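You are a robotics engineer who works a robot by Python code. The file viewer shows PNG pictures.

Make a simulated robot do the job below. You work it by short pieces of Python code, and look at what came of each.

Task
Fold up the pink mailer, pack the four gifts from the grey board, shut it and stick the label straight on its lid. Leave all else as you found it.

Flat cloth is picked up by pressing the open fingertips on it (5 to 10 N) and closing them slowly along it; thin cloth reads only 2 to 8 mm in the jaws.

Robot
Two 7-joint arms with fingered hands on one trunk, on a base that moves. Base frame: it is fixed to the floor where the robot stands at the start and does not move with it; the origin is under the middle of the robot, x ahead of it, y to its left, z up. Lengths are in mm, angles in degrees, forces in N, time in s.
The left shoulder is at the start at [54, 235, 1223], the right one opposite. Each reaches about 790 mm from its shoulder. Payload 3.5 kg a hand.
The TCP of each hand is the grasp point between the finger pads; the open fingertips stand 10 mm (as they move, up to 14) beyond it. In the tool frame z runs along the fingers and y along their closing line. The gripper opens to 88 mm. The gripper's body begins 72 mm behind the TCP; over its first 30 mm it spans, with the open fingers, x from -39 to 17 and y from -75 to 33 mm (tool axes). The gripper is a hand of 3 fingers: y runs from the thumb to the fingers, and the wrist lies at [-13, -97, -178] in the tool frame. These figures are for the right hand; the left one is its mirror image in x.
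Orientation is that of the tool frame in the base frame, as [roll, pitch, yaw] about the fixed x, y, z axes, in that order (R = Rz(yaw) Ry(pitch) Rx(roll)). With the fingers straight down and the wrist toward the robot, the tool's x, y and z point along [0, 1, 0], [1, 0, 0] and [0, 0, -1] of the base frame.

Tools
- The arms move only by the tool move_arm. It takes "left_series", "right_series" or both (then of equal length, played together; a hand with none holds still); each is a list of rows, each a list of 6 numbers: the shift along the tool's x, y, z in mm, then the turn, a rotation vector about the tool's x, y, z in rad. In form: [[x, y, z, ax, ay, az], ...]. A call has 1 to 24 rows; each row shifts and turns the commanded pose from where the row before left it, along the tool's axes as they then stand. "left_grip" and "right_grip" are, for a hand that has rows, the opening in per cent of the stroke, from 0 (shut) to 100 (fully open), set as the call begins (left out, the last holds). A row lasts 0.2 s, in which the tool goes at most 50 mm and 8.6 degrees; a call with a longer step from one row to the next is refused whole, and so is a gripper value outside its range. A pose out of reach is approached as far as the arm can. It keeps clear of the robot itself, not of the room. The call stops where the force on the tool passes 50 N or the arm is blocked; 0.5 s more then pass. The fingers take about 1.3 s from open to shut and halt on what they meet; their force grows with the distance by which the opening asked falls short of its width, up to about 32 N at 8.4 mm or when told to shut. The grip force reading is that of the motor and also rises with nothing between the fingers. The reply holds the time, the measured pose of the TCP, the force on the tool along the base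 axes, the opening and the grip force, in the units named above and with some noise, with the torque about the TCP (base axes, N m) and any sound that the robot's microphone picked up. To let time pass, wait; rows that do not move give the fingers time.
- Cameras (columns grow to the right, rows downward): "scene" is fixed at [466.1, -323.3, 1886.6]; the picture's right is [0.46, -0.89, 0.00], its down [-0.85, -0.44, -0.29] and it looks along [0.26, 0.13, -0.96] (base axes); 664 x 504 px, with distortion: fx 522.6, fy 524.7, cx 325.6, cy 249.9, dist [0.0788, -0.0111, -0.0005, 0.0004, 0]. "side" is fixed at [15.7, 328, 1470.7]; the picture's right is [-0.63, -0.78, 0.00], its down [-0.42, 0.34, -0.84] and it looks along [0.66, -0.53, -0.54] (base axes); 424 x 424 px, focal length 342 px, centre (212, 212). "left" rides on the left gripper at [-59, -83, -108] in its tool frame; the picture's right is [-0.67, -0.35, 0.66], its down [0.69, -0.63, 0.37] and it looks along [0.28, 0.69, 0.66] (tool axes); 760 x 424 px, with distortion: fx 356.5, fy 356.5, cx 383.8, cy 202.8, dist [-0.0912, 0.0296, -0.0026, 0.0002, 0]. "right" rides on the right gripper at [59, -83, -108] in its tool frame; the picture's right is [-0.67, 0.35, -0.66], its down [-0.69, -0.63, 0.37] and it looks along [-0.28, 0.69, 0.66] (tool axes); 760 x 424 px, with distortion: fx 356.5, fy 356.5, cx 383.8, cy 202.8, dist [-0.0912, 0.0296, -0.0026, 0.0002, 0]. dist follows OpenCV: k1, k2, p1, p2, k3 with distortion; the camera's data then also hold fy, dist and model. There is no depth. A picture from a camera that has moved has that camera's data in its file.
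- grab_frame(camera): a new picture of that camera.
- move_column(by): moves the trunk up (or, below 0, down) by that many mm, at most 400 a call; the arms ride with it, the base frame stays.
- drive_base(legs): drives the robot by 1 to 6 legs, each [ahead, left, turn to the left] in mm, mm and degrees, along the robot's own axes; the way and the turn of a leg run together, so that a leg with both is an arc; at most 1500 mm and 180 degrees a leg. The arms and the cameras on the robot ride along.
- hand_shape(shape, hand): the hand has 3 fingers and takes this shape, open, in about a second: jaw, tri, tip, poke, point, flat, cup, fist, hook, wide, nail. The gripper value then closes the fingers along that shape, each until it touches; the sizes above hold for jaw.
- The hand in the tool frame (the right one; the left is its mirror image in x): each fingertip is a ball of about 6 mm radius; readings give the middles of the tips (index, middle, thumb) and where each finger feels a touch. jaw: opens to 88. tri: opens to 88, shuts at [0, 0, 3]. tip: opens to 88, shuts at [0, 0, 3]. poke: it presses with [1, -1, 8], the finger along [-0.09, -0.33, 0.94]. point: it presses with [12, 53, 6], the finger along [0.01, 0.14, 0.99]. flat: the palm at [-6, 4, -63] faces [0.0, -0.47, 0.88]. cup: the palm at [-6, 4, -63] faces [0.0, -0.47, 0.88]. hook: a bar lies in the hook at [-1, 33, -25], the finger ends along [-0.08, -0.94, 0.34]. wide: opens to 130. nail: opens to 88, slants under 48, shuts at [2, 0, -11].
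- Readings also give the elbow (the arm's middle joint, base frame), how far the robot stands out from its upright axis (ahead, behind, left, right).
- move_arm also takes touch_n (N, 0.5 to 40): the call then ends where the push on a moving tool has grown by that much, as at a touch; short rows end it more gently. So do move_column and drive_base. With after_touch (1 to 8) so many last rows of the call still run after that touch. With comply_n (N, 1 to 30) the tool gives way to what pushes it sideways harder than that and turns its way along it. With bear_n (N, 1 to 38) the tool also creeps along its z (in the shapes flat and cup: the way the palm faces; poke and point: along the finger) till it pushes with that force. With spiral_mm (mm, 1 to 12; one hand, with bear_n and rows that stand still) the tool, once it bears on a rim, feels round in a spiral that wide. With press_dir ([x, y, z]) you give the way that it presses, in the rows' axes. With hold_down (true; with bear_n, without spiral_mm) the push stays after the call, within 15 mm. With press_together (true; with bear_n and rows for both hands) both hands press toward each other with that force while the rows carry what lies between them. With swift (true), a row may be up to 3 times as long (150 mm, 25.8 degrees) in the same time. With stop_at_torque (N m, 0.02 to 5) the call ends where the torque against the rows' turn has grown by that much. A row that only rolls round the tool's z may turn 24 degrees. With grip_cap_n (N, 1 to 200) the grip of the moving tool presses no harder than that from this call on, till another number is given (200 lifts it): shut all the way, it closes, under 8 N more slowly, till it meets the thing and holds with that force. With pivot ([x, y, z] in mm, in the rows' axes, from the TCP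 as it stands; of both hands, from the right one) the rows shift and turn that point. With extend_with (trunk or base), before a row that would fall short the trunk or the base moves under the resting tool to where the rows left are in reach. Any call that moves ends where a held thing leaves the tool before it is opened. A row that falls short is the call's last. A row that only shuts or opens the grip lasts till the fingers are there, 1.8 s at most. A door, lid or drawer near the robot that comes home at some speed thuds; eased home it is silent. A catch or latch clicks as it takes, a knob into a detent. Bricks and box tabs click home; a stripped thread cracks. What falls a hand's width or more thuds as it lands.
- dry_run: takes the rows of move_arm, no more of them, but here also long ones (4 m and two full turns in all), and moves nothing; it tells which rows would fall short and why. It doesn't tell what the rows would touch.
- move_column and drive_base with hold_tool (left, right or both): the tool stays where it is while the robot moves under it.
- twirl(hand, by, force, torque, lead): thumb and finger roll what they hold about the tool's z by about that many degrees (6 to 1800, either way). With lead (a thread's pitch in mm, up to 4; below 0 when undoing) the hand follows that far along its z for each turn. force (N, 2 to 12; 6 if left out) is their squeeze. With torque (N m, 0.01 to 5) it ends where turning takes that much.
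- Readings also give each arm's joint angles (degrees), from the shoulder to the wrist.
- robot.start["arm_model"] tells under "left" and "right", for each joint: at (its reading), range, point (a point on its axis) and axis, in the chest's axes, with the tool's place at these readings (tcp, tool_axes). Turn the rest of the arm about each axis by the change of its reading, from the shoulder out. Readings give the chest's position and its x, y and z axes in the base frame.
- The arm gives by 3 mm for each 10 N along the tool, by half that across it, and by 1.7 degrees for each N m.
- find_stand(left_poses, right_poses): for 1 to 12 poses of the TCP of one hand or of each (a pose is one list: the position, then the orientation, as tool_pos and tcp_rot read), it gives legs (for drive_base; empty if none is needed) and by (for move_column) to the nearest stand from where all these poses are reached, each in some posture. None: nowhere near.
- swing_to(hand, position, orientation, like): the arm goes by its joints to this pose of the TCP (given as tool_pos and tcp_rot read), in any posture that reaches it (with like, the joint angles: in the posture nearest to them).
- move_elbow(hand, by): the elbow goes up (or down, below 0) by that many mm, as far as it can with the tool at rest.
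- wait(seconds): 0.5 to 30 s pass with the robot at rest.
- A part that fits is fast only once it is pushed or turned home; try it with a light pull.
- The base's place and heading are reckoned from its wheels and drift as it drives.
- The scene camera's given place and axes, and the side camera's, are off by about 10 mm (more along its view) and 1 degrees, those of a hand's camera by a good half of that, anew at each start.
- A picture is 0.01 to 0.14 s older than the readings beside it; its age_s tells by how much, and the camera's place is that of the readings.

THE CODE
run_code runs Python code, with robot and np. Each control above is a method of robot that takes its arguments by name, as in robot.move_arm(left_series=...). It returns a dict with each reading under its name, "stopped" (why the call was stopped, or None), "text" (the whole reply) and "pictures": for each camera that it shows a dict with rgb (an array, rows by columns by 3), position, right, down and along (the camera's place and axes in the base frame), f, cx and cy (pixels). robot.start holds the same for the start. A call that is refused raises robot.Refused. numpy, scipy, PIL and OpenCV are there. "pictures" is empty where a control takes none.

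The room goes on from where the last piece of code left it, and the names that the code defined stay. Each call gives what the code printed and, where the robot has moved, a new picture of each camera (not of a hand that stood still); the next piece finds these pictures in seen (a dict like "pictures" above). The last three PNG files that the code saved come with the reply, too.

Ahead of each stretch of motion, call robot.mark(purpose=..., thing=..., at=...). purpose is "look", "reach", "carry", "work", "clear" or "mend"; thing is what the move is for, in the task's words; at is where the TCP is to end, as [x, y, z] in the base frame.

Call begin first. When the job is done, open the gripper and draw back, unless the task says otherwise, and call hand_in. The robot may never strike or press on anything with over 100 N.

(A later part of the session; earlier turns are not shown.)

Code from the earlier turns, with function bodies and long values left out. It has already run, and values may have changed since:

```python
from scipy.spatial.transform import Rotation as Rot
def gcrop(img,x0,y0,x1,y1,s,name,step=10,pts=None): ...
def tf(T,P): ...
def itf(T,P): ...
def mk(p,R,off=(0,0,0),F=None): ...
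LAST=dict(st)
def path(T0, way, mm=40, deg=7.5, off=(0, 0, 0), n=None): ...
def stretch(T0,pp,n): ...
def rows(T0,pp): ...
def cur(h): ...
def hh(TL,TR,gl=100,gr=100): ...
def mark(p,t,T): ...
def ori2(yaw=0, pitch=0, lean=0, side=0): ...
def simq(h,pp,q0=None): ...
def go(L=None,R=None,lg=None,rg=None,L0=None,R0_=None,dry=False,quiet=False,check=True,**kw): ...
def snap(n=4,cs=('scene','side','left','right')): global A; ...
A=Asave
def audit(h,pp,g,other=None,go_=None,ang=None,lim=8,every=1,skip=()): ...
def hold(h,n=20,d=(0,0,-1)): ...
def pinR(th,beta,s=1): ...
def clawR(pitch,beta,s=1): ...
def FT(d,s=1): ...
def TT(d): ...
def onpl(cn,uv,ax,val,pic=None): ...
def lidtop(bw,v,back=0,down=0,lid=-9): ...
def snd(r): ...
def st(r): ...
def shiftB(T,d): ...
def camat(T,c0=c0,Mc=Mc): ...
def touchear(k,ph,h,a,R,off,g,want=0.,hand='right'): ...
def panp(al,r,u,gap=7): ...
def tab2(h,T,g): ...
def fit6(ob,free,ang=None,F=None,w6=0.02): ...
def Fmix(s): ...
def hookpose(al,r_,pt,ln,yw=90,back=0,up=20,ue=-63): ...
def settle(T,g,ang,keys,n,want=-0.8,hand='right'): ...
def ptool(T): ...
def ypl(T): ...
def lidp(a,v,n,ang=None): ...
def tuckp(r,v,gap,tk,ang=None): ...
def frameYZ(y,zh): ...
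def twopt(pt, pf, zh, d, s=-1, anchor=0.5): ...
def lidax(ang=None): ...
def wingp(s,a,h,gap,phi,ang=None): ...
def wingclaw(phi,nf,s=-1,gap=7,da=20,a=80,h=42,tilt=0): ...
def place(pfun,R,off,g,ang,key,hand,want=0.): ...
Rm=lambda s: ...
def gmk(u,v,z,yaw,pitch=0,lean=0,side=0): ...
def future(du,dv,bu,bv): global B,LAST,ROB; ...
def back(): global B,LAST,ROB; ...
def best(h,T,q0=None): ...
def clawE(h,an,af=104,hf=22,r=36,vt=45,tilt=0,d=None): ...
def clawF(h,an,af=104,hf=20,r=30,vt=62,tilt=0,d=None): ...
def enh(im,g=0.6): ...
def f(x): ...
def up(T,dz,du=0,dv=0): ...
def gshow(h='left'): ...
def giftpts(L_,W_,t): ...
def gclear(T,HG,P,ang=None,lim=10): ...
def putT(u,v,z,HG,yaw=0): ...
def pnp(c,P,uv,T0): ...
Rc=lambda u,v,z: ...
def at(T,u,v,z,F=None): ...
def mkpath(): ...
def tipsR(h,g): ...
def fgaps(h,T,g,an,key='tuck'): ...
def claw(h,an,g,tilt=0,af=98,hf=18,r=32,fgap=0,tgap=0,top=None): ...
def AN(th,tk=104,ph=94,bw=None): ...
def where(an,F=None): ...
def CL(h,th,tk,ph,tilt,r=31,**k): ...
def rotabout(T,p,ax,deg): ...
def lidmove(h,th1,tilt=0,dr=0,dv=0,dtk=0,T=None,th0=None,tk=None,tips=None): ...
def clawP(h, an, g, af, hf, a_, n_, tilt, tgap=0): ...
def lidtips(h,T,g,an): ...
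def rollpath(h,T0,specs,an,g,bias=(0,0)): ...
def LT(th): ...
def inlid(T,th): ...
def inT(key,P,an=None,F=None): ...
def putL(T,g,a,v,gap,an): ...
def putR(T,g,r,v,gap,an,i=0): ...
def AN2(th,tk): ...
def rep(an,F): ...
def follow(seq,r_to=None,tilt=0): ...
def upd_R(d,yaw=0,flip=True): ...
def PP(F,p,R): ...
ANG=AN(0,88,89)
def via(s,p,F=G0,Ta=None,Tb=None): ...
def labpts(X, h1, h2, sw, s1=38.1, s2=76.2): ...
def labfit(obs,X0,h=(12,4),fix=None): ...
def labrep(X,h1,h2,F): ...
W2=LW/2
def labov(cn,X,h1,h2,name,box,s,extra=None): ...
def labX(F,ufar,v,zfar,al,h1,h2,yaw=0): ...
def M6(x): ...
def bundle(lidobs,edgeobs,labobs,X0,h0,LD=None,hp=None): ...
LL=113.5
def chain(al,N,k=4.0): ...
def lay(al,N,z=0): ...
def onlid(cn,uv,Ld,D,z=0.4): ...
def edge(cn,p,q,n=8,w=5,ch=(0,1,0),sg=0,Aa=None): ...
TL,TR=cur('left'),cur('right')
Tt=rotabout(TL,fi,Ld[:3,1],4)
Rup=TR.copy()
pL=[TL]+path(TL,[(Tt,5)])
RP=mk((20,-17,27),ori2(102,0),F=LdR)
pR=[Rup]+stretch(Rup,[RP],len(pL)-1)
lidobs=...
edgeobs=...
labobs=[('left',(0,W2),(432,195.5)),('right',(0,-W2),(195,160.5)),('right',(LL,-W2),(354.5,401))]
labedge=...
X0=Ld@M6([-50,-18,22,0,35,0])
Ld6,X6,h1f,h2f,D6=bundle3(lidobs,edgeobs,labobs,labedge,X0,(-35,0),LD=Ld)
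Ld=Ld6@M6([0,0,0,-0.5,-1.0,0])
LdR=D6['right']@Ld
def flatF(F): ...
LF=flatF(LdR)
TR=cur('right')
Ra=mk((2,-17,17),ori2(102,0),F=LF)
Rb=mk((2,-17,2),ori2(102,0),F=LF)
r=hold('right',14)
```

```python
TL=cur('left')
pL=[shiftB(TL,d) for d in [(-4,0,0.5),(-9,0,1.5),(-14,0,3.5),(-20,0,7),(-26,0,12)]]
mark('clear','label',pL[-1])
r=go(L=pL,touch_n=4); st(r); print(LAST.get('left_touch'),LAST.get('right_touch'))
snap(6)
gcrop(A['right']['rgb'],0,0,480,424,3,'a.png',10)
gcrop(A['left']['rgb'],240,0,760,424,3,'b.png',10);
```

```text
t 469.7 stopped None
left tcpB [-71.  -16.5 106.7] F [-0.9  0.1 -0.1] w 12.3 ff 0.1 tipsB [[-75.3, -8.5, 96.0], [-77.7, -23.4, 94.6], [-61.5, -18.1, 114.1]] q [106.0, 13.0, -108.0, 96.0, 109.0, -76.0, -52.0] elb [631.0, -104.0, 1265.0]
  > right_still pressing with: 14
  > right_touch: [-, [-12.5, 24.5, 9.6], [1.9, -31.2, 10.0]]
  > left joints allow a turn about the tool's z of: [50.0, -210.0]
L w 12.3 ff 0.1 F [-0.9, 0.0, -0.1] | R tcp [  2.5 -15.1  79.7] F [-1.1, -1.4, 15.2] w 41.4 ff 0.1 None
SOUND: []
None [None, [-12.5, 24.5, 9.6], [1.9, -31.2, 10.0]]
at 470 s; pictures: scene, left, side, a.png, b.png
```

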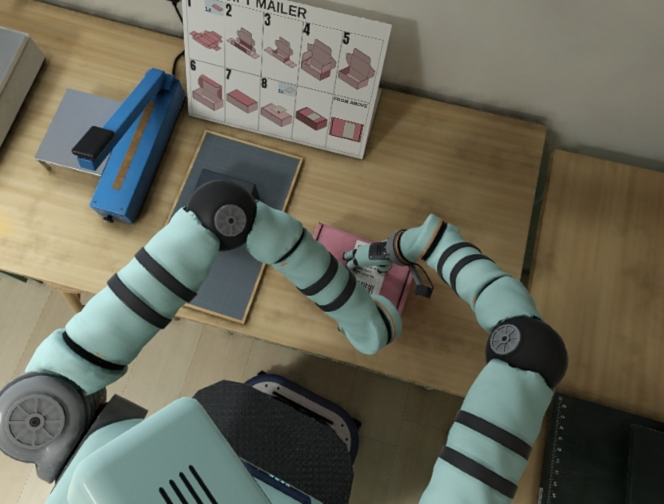

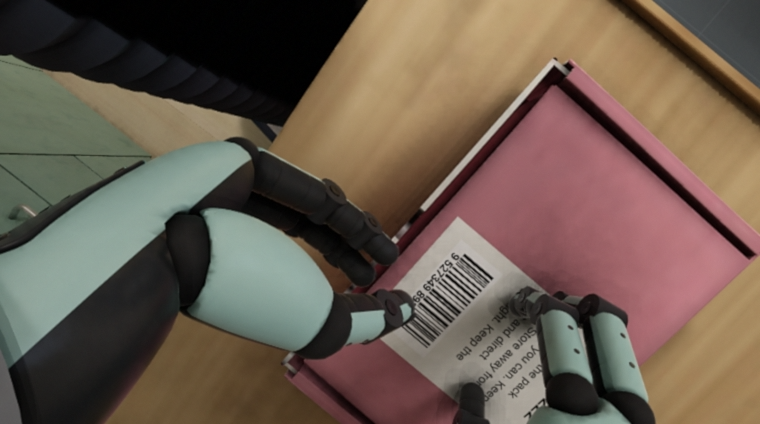

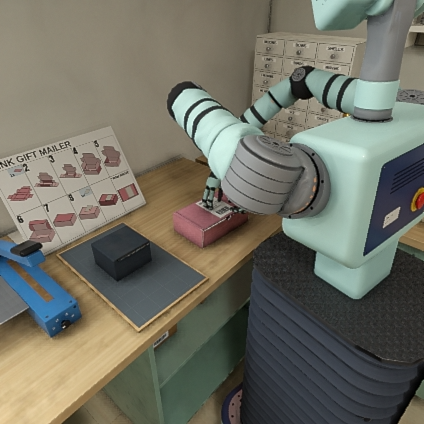

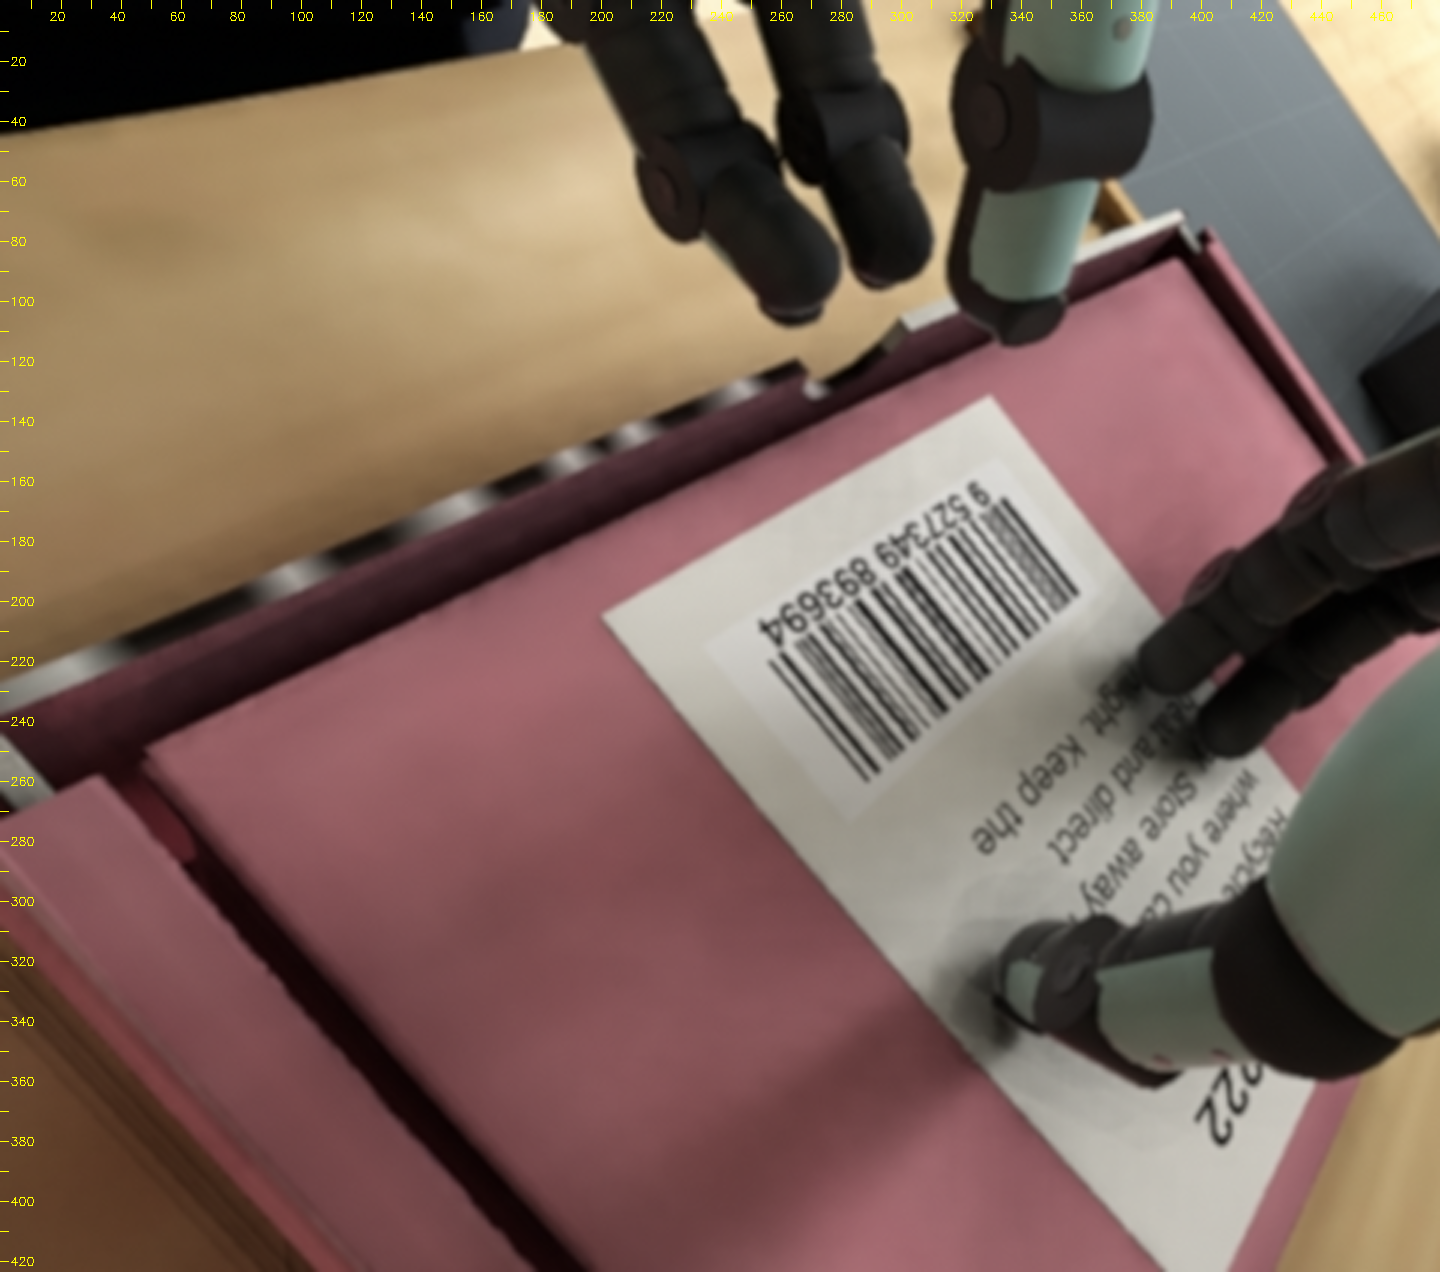

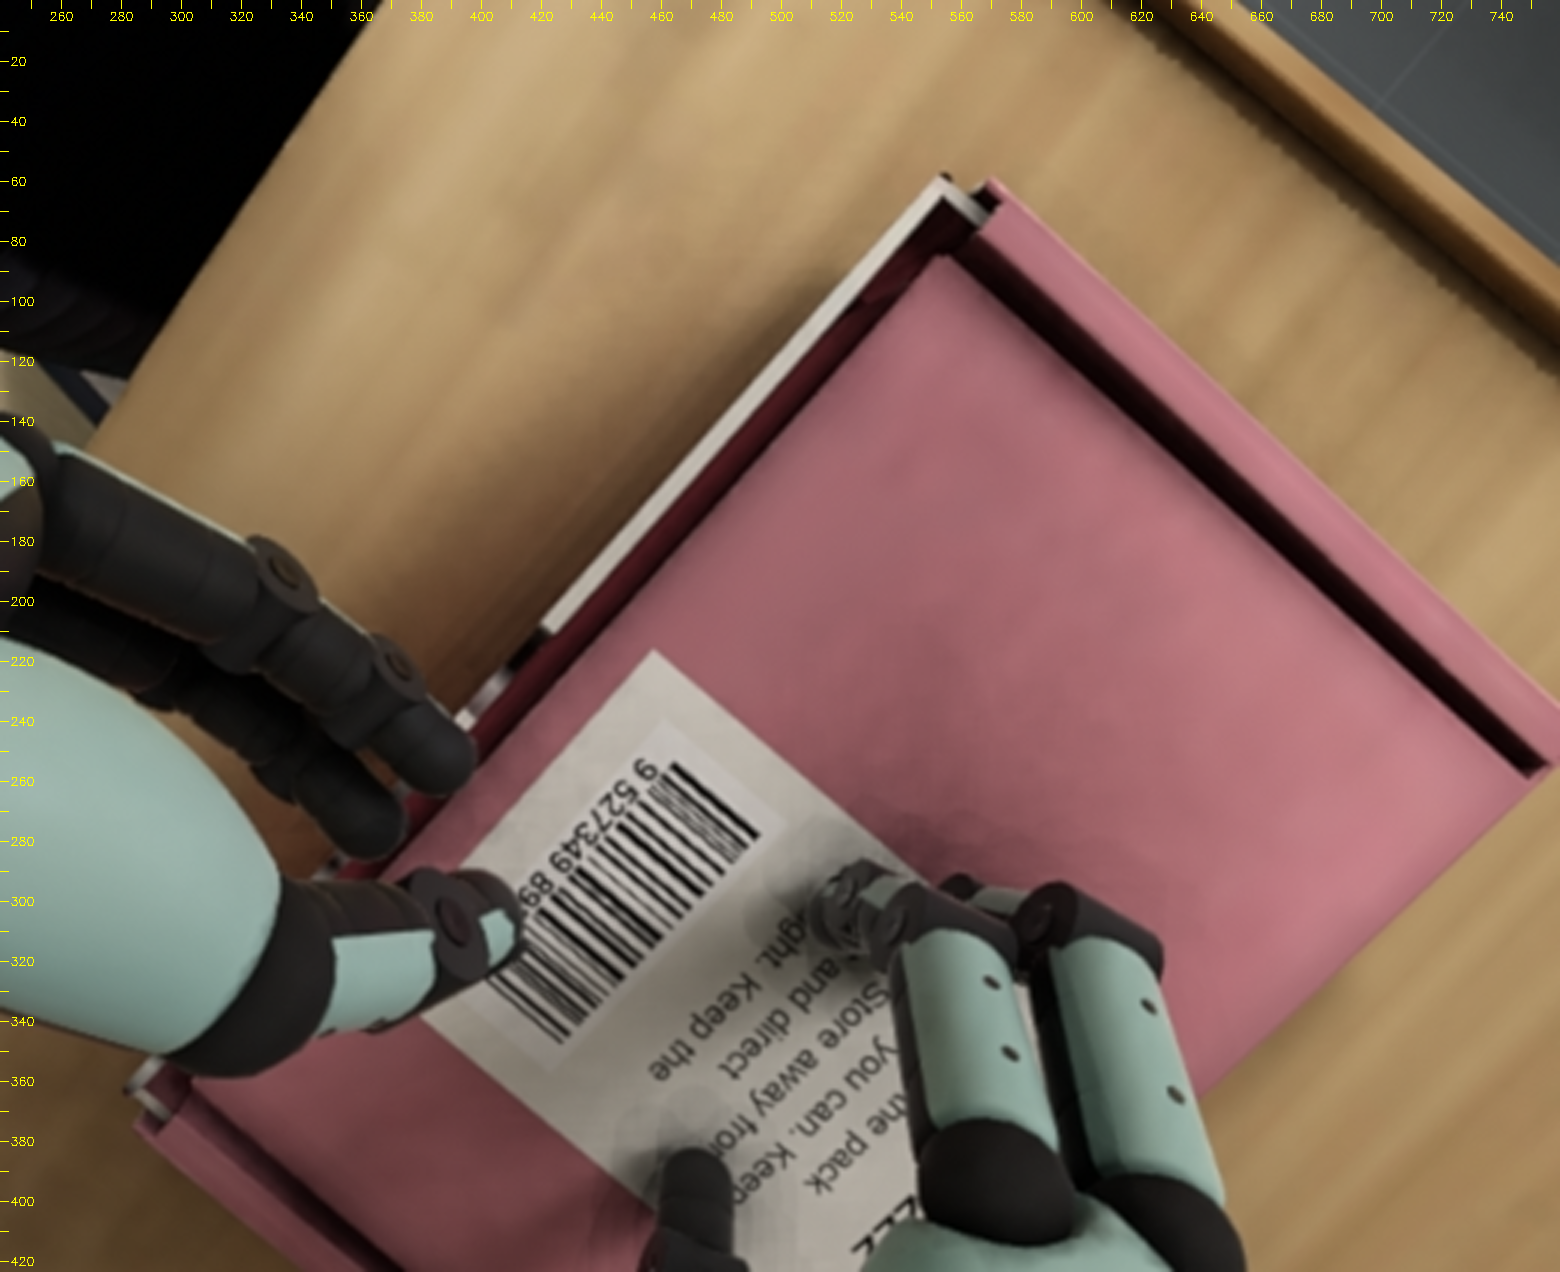

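```python
TL,TR=cur('left'),cur('right')
LE=shiftB(TL,(-35,165,75))
pL=path(TL,[(shiftB(TL,(-16,14,24)),17),(shiftB(TL,(-30,80,58)),38),(LE,34)])
R1=TR.copy(); R1[2,3]+=9
R2=mk((-40,-17,17),ori2(102,0),F=LF)
pR=[R1,R1]+stretch(R1,[R2],len(pL)-2)
audit('left',pL,100,pR,47,ANG,20); print(simq('right',pR)[-1])
print(robot.dry_run(left_series=rows(TL,pL),right_series=rows(TR,pR))['text'])
```

```text
0 [-79, -10, 119] [] [] (20, 'thD', 'palm1') [107, 14, -108, 99, 110, -76, -50] 0.0 [-105, 184, 473]
1 [-87, -3, 131] [] [] (26, 'thD', 'palm1') [109, 15, -107, 102, 110, -76, -48] 0.0 [-106, 189, 486]
2 [-94, 30, 148] [] [] (35, 'thD', 'palm1') [111, 22, -108, 111, 109, -75, -46] 0.0 [-103, 217, 507]
3 [-101, 63, 165] [] [] (62, 'thD', 'palm1') [113, 28, -108, 119, 108, -75, -44] 0.0 [-103, 246, 526]
4 [-103, 92, 170] [] [] (83, 'thD', 'palm1') [114, 33, -110, 125, 106, -75, -44] 0.0 [-104, 272, 534]
5 [-104, 120, 176] [] [] (108, 'thD', 'palm1') [114, 39, -111, 130, 103, -75, -44] 0.0 [-107, 300, 541]
6 [-106, 148, 182] [] [] (134, 'thD', 'palm1') [114, 44, -113, 134, 101, -75, -45] 0.0 [-112, 330, 547]
([103, 32, -127, 86, -12, 36, 68], np.float64(0.0), [-147, -248, 471])
every row is in reach
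left fingertips at the last pose, as now bent (base frame): [[628.0, -127.0, 971.0], [628.0, -142.0, 970.0], [644.0, -135.0, 990.0]]
right fingertips at the last pose, as now bent (base frame): [[708.0, -267.0, 877.0], [721.0, -263.0, 877.0], [730.0, -317.0, 878.0]]
at 470 s; pictures: scene, side
```

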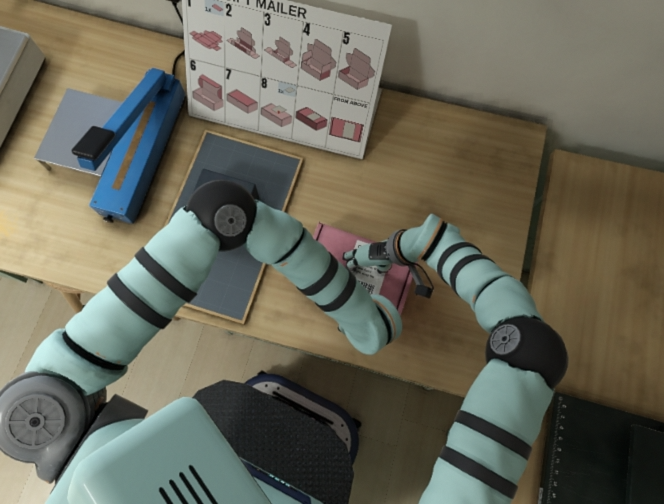

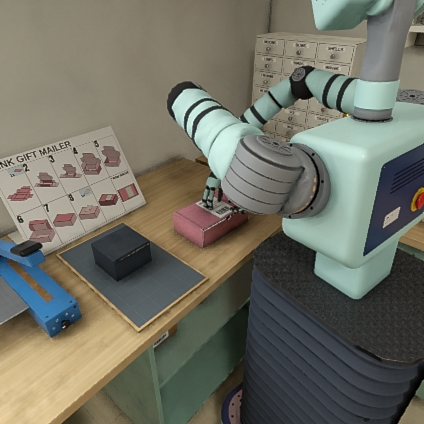

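```python
mark('clear','label',LE)
r=go(L=pL,R=pR,lg=100); st(r)
Rb=mk((-40,-17,-1),ori2(102,0),F=LF)
mark('work','label',Rb)
r=go(R=path(cur('right'),[(Rb,3)]),touch_n=9); st(r); print(np.round(itf(LF,cur('right')[:3,3]),1),LAST.get('right_touch'))
snap(6)
gcrop(A['right']['rgb'],0,0,600,424,2,'a.png',20);
```

```text
t 471.7 stopped None
left tcpB [-105.9  147.7  180.9] F [-0.7 -0.2 -0.3] w 81.9 ff 0.2 tipsB [[-135.8, 159.9, 144.0], [-136.6, 146.6, 141.9], [-72.1, 141.3, 217.1]] q [114.0, 45.0, -113.0, 135.0, 101.0, -75.0, -45.0] elb [605.0, 45.0, 1349.0]
right tcpB [-36.7 -18.4  80.3] F [-0.1 -1.   0.4] w 41.8 ff 0.0 tipsB [[-47.3, 5.8, 77.0], [-33.1, 9.9, 76.8], [-30.7, -45.9, 78.3]] q [103.0, 31.0, -127.0, 86.0, -12.0, 35.0, 69.0] elb [642.0, -532.0, 1274.0]
  > left joints allow a turn about the tool's z of: [90.0, -40.0]
  > right joints allow a turn about the tool's z of: [150.0, -160.0]
L w 81.9 ff 0.2 F [-0.7, -0.3, -0.3] | R tcp [-36.7 -18.4  80.3] F [0.0, -1.0, 0.4] w 41.8 ff 0.0 None
SOUND: []
t 473.1 stopped stopped in row 4 (right hand): the force on the tool changed by as much as was asked; the commanded pose now lies on the row's line, as far along as the tool got
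right tcpB [-37.  -16.6  78.3] F [1.1 0.3 2. ] w 41.2 ff 0.0 tipsB [[-47.6, 7.6, 75.2], [-33.7, 10.4, 75.2], [-31.5, -43.1, 74.8]] q [102.0, 31.0, -127.0, 86.0, -12.0, 35.0, 68.0] elb [638.0, -532.0, 1266.0]
  > right_touch: [-, [-12.9, 25.1, 10.1], [2.5, -31.3, 9.5]]
  > right joints allow a turn about the tool's z of: [140.0, -160.0]
  > stopped in row 4 (right hand): the force on the tool changed by as much as was asked; the commanded pose now lies on the row's line, as far along as the tool got
L w 81.9 ff 0.1 F [0.2, -0.8, -0.3] | R tcp [-37.  -16.6  78.3] F [1.1, 0.4, 2.0] w 41.2 ff 0.0 stopped in row 4 (right hand): the force on the tool changed by as much as was asked; the commanded pose now lies on the row's line, as far along as the tool got
SOUND: []
[-38.7 -16.8   9.6] [None, [-12.9, 25.1, 10.1], [2.5, -31.3, 9.5]]
at 473 s; pictures: scene, right, left, side, a.png
```

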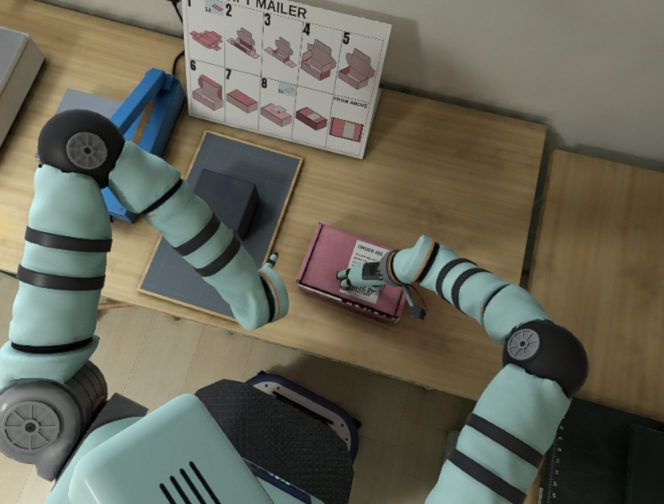

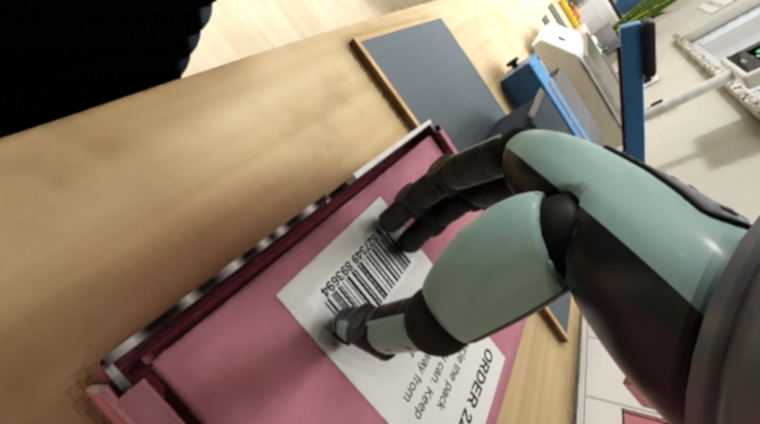

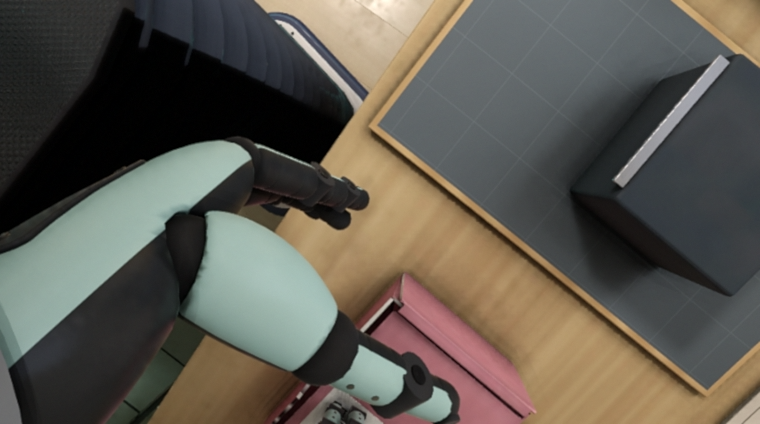

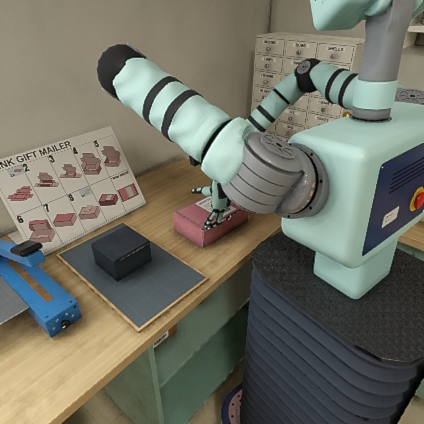

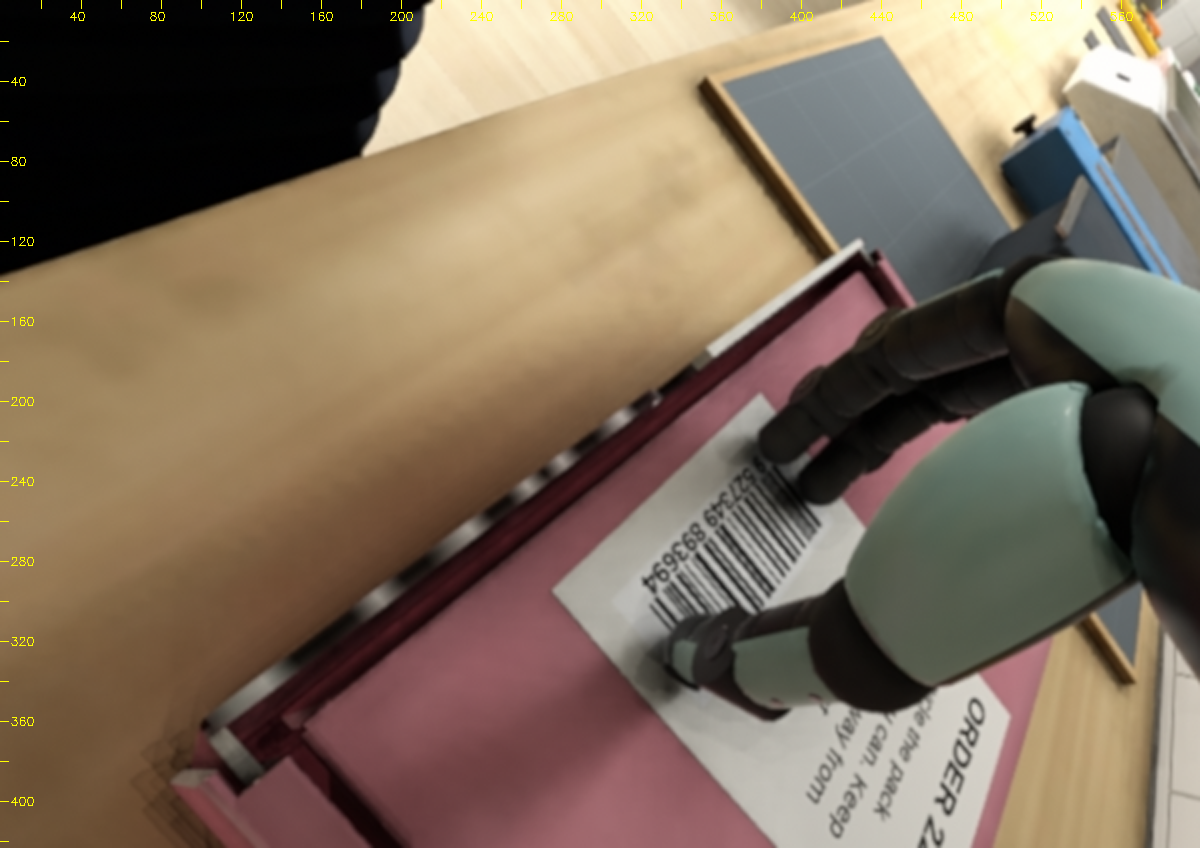

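```python
TR=cur('right'); z0=itf(LF,TR[:3,3])[2]
Re=mk((41,-17,z0+2.3),ori2(93,0),F=LF)
pR=[TR]*3+path(TR,[(Re,9)])+[Re]*3
print(len(pR),simq('right',pR)[-1])
mark('work','label',Re)
r=go(R=pR,bear_n=9); st(r); print(np.round(itf(LF,cur('right')[:3,3]),1),LAST.get('right_touch'),r.get('right_mean force'))
snap(6)
gcrop(A['right']['rgb'],0,0,600,424,2,'a.png',20)
gcrop(A['scene']['rgb'],280,205,435,335,8,'b.png',10);
```

```text
15 ([98, 25, -127, 63, -12, 46, 70], np.float64(0.0), [-136, -222, 437])
t 476.4 stopped None
right tcpB [ 41.9 -16.5  81.4] F [-3.6 -0.5  8.4] w 41.3 ff 0.0 tipsB [[35.4, 9.1, 78.5], [49.5, 9.6, 78.5], [42.9, -43.7, 78.3]] q [99.0, 25.0, -126.0, 64.0, -12.0, 46.0, 70.0] elb [641.0, -505.0, 1240.0]
  > left_mean force: [-0.06, -0.06, 0.12]
  > right_mean force: [-3.63, -0.57, 9.55]
  > right_touch: [-, [-11.9, 24.0, 10.2], [1.0, -29.9, 10.3]]
  > right joints allow a turn about the tool's z of: [190.0, -40.0]
L w 81.9 ff 0.0 F [0.2, -1.2, -0.7] | R tcp [ 41.9 -16.5  81.4] F [-3.5, -0.9, 8.4] w 41.3 ff 0.0 None
SOUND: []
[ 40.1 -16.8  12.7] [None, [-11.9, 24.0, 10.2], [1.0, -29.9, 10.3]] [-3.63, -0.57, 9.55]
at 476 s; pictures: scene, right, side, a.png, b.png
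```

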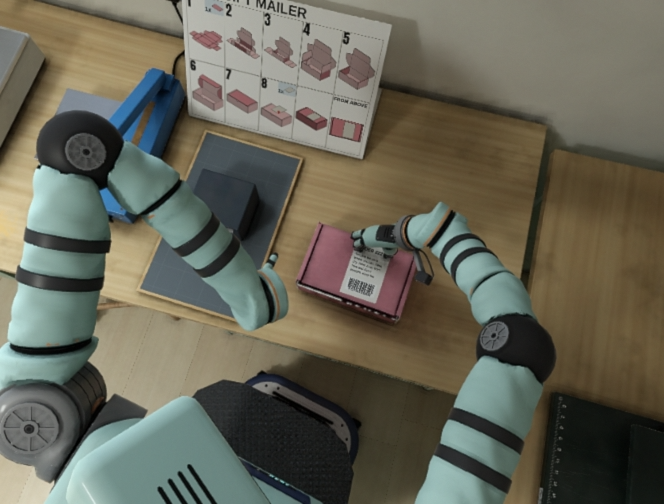

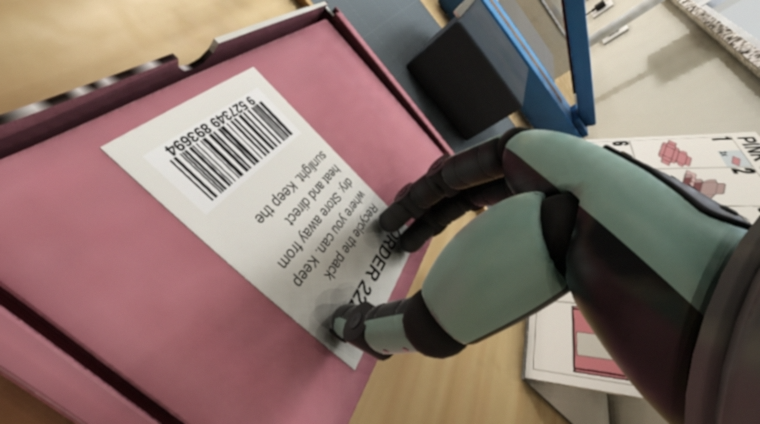

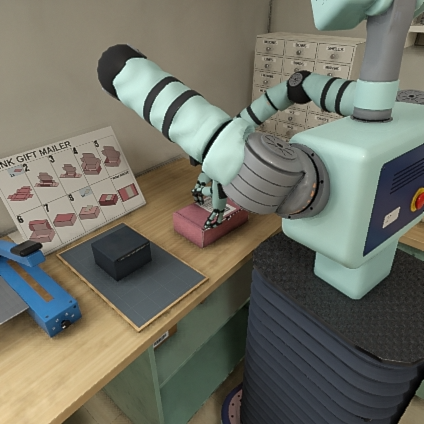

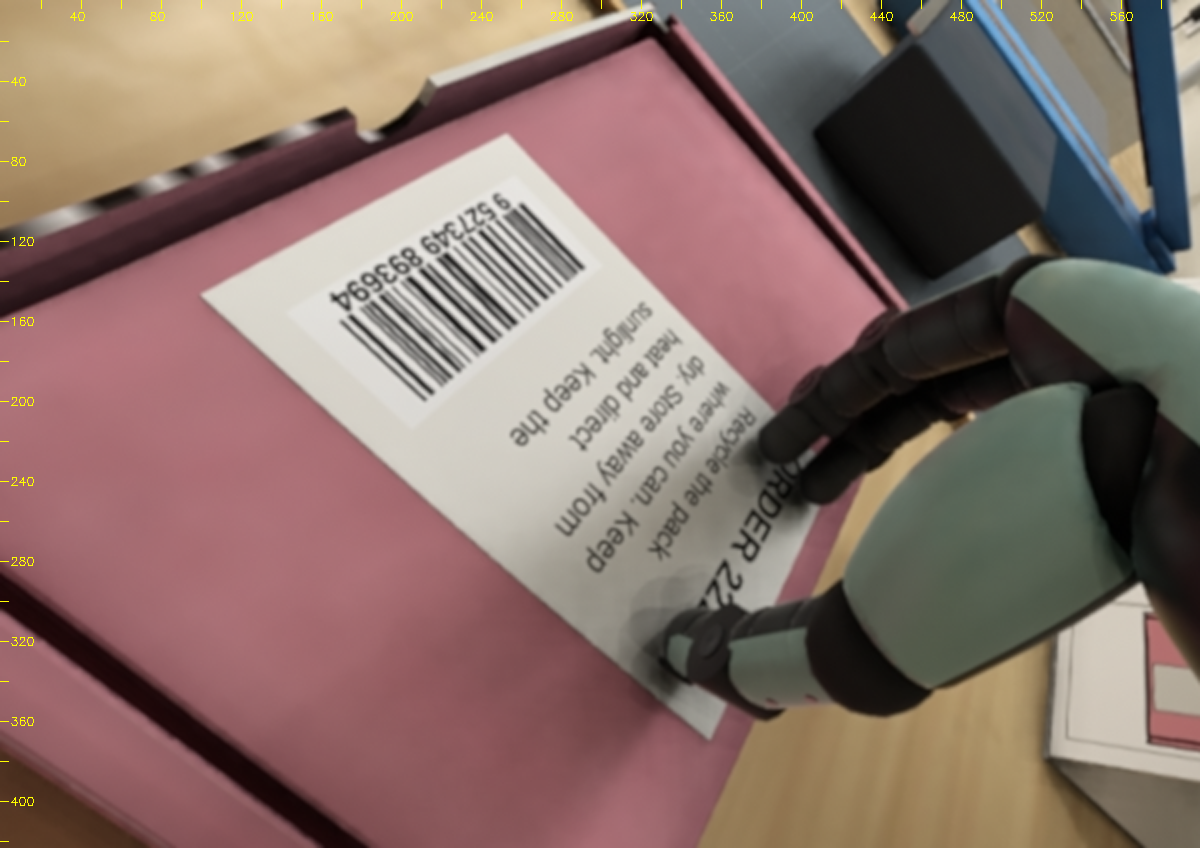

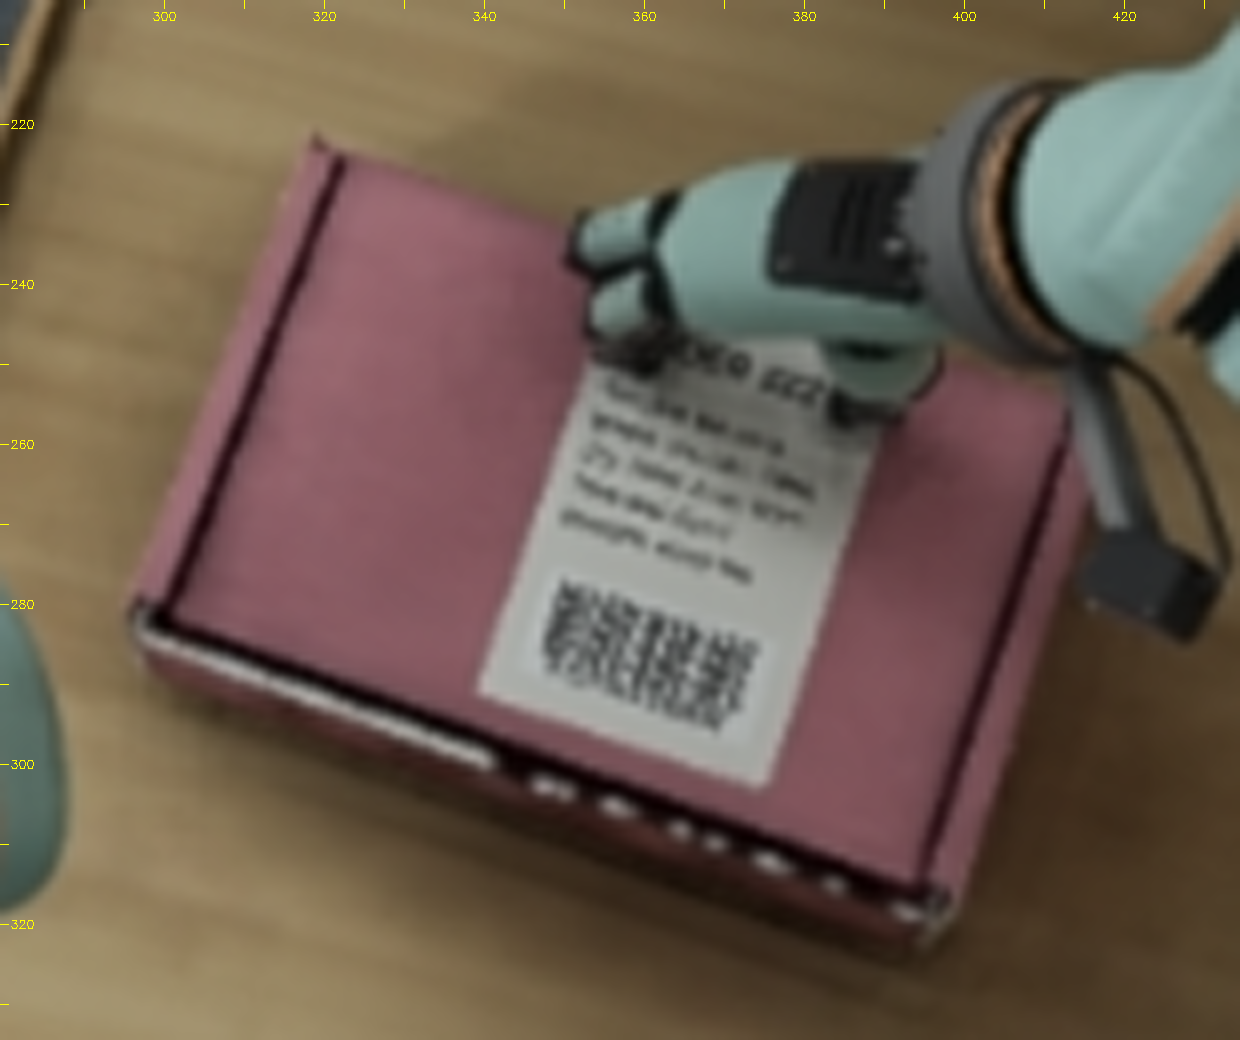

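```python
TR=cur('right')
Ra=TR.copy(); Ra[2,3]+=20
RE=mk((-5,-175,125),ori2(90,8),F=LF)
pR=path(TR,[Ra,(mk((25,-55,75),ori2(92,2),F=LF),35),(RE,38)])
audit('right',pR,100,cur('left'),100,ANG,15)
mark('clear','pink mailer',RE)
r=go(R=pR,rg=100); st(r)
snap(12)
gcrop(A['right']['rgb'],0,0,760,424,2,'a.png',20)
gcrop(A['scene']['rgb'],280,205,435,335,8,'b.png',10)
gcrop(A['side']['rgb'],160,170,270,260,11,'c.png',10);
```

```text
0 [42, -16, 101] [] [] (156, 'thD', 'idxP') [101, 26, -127, 65, -12, 47, 71] 0.0 [-140, -225, 452]
1 [34, -36, 123] [] [] (156, 'thD', 'idxP') [103, 32, -127, 72, -12, 46, 71] 0.0 [-147, -248, 473]
2 [27, -55, 144] [] [] (162, 'thD', 'idxP') [106, 37, -127, 77, -12, 46, 70] 0.0 [-156, -269, 492]
3 [19, -85, 156] [] [] (183, 'thD', 'idxP') [106, 43, -127, 81, -12, 48, 67] 0.0 [-168, -296, 502]
4 [12, -115, 169] [] [] (208, 'thD', 'idxP') [107, 48, -127, 83, -13, 50, 64] 0.0 [-183, -322, 509]
5 [4, -145, 181] [] [] (234, 'wrist', 'idxP') [107, 54, -128, 85, -14, 53, 61] 0.0 [-199, -344, 516]
6 [-3, -175, 194] [] [] (252, 'wrist', 'idxP') [107, 59, -128, 86, -16, 58, 58] 0.0 [-216, -364, 520]
t 478.4 stopped None
right tcpB [  -2.6 -177.6  190.7] F [ 0.3 -0.6 -0.9] w 82.9 ff 0.1 tipsB [[-7.5, -129.3, 195.2], [7.3, -127.1, 194.2], [-1.8, -228.0, 182.6]] q [107.0, 60.0, -128.0, 87.0, -17.0, 57.0, 59.0] elb [583.0, -657.0, 1320.0]
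  > right joints allow a turn about the tool's z of: [200.0, -360.0]
L w 81.9 ff 0.1 F [1.2, 0.5, -0.1] | R tcp [  -2.6 -177.6  190.7] F [0.4, -0.6, -0.9] w 82.9 ff 0.1 None
SOUND: []
at 478 s; pictures: scene, right, side, a.png, b.png, c.png
```

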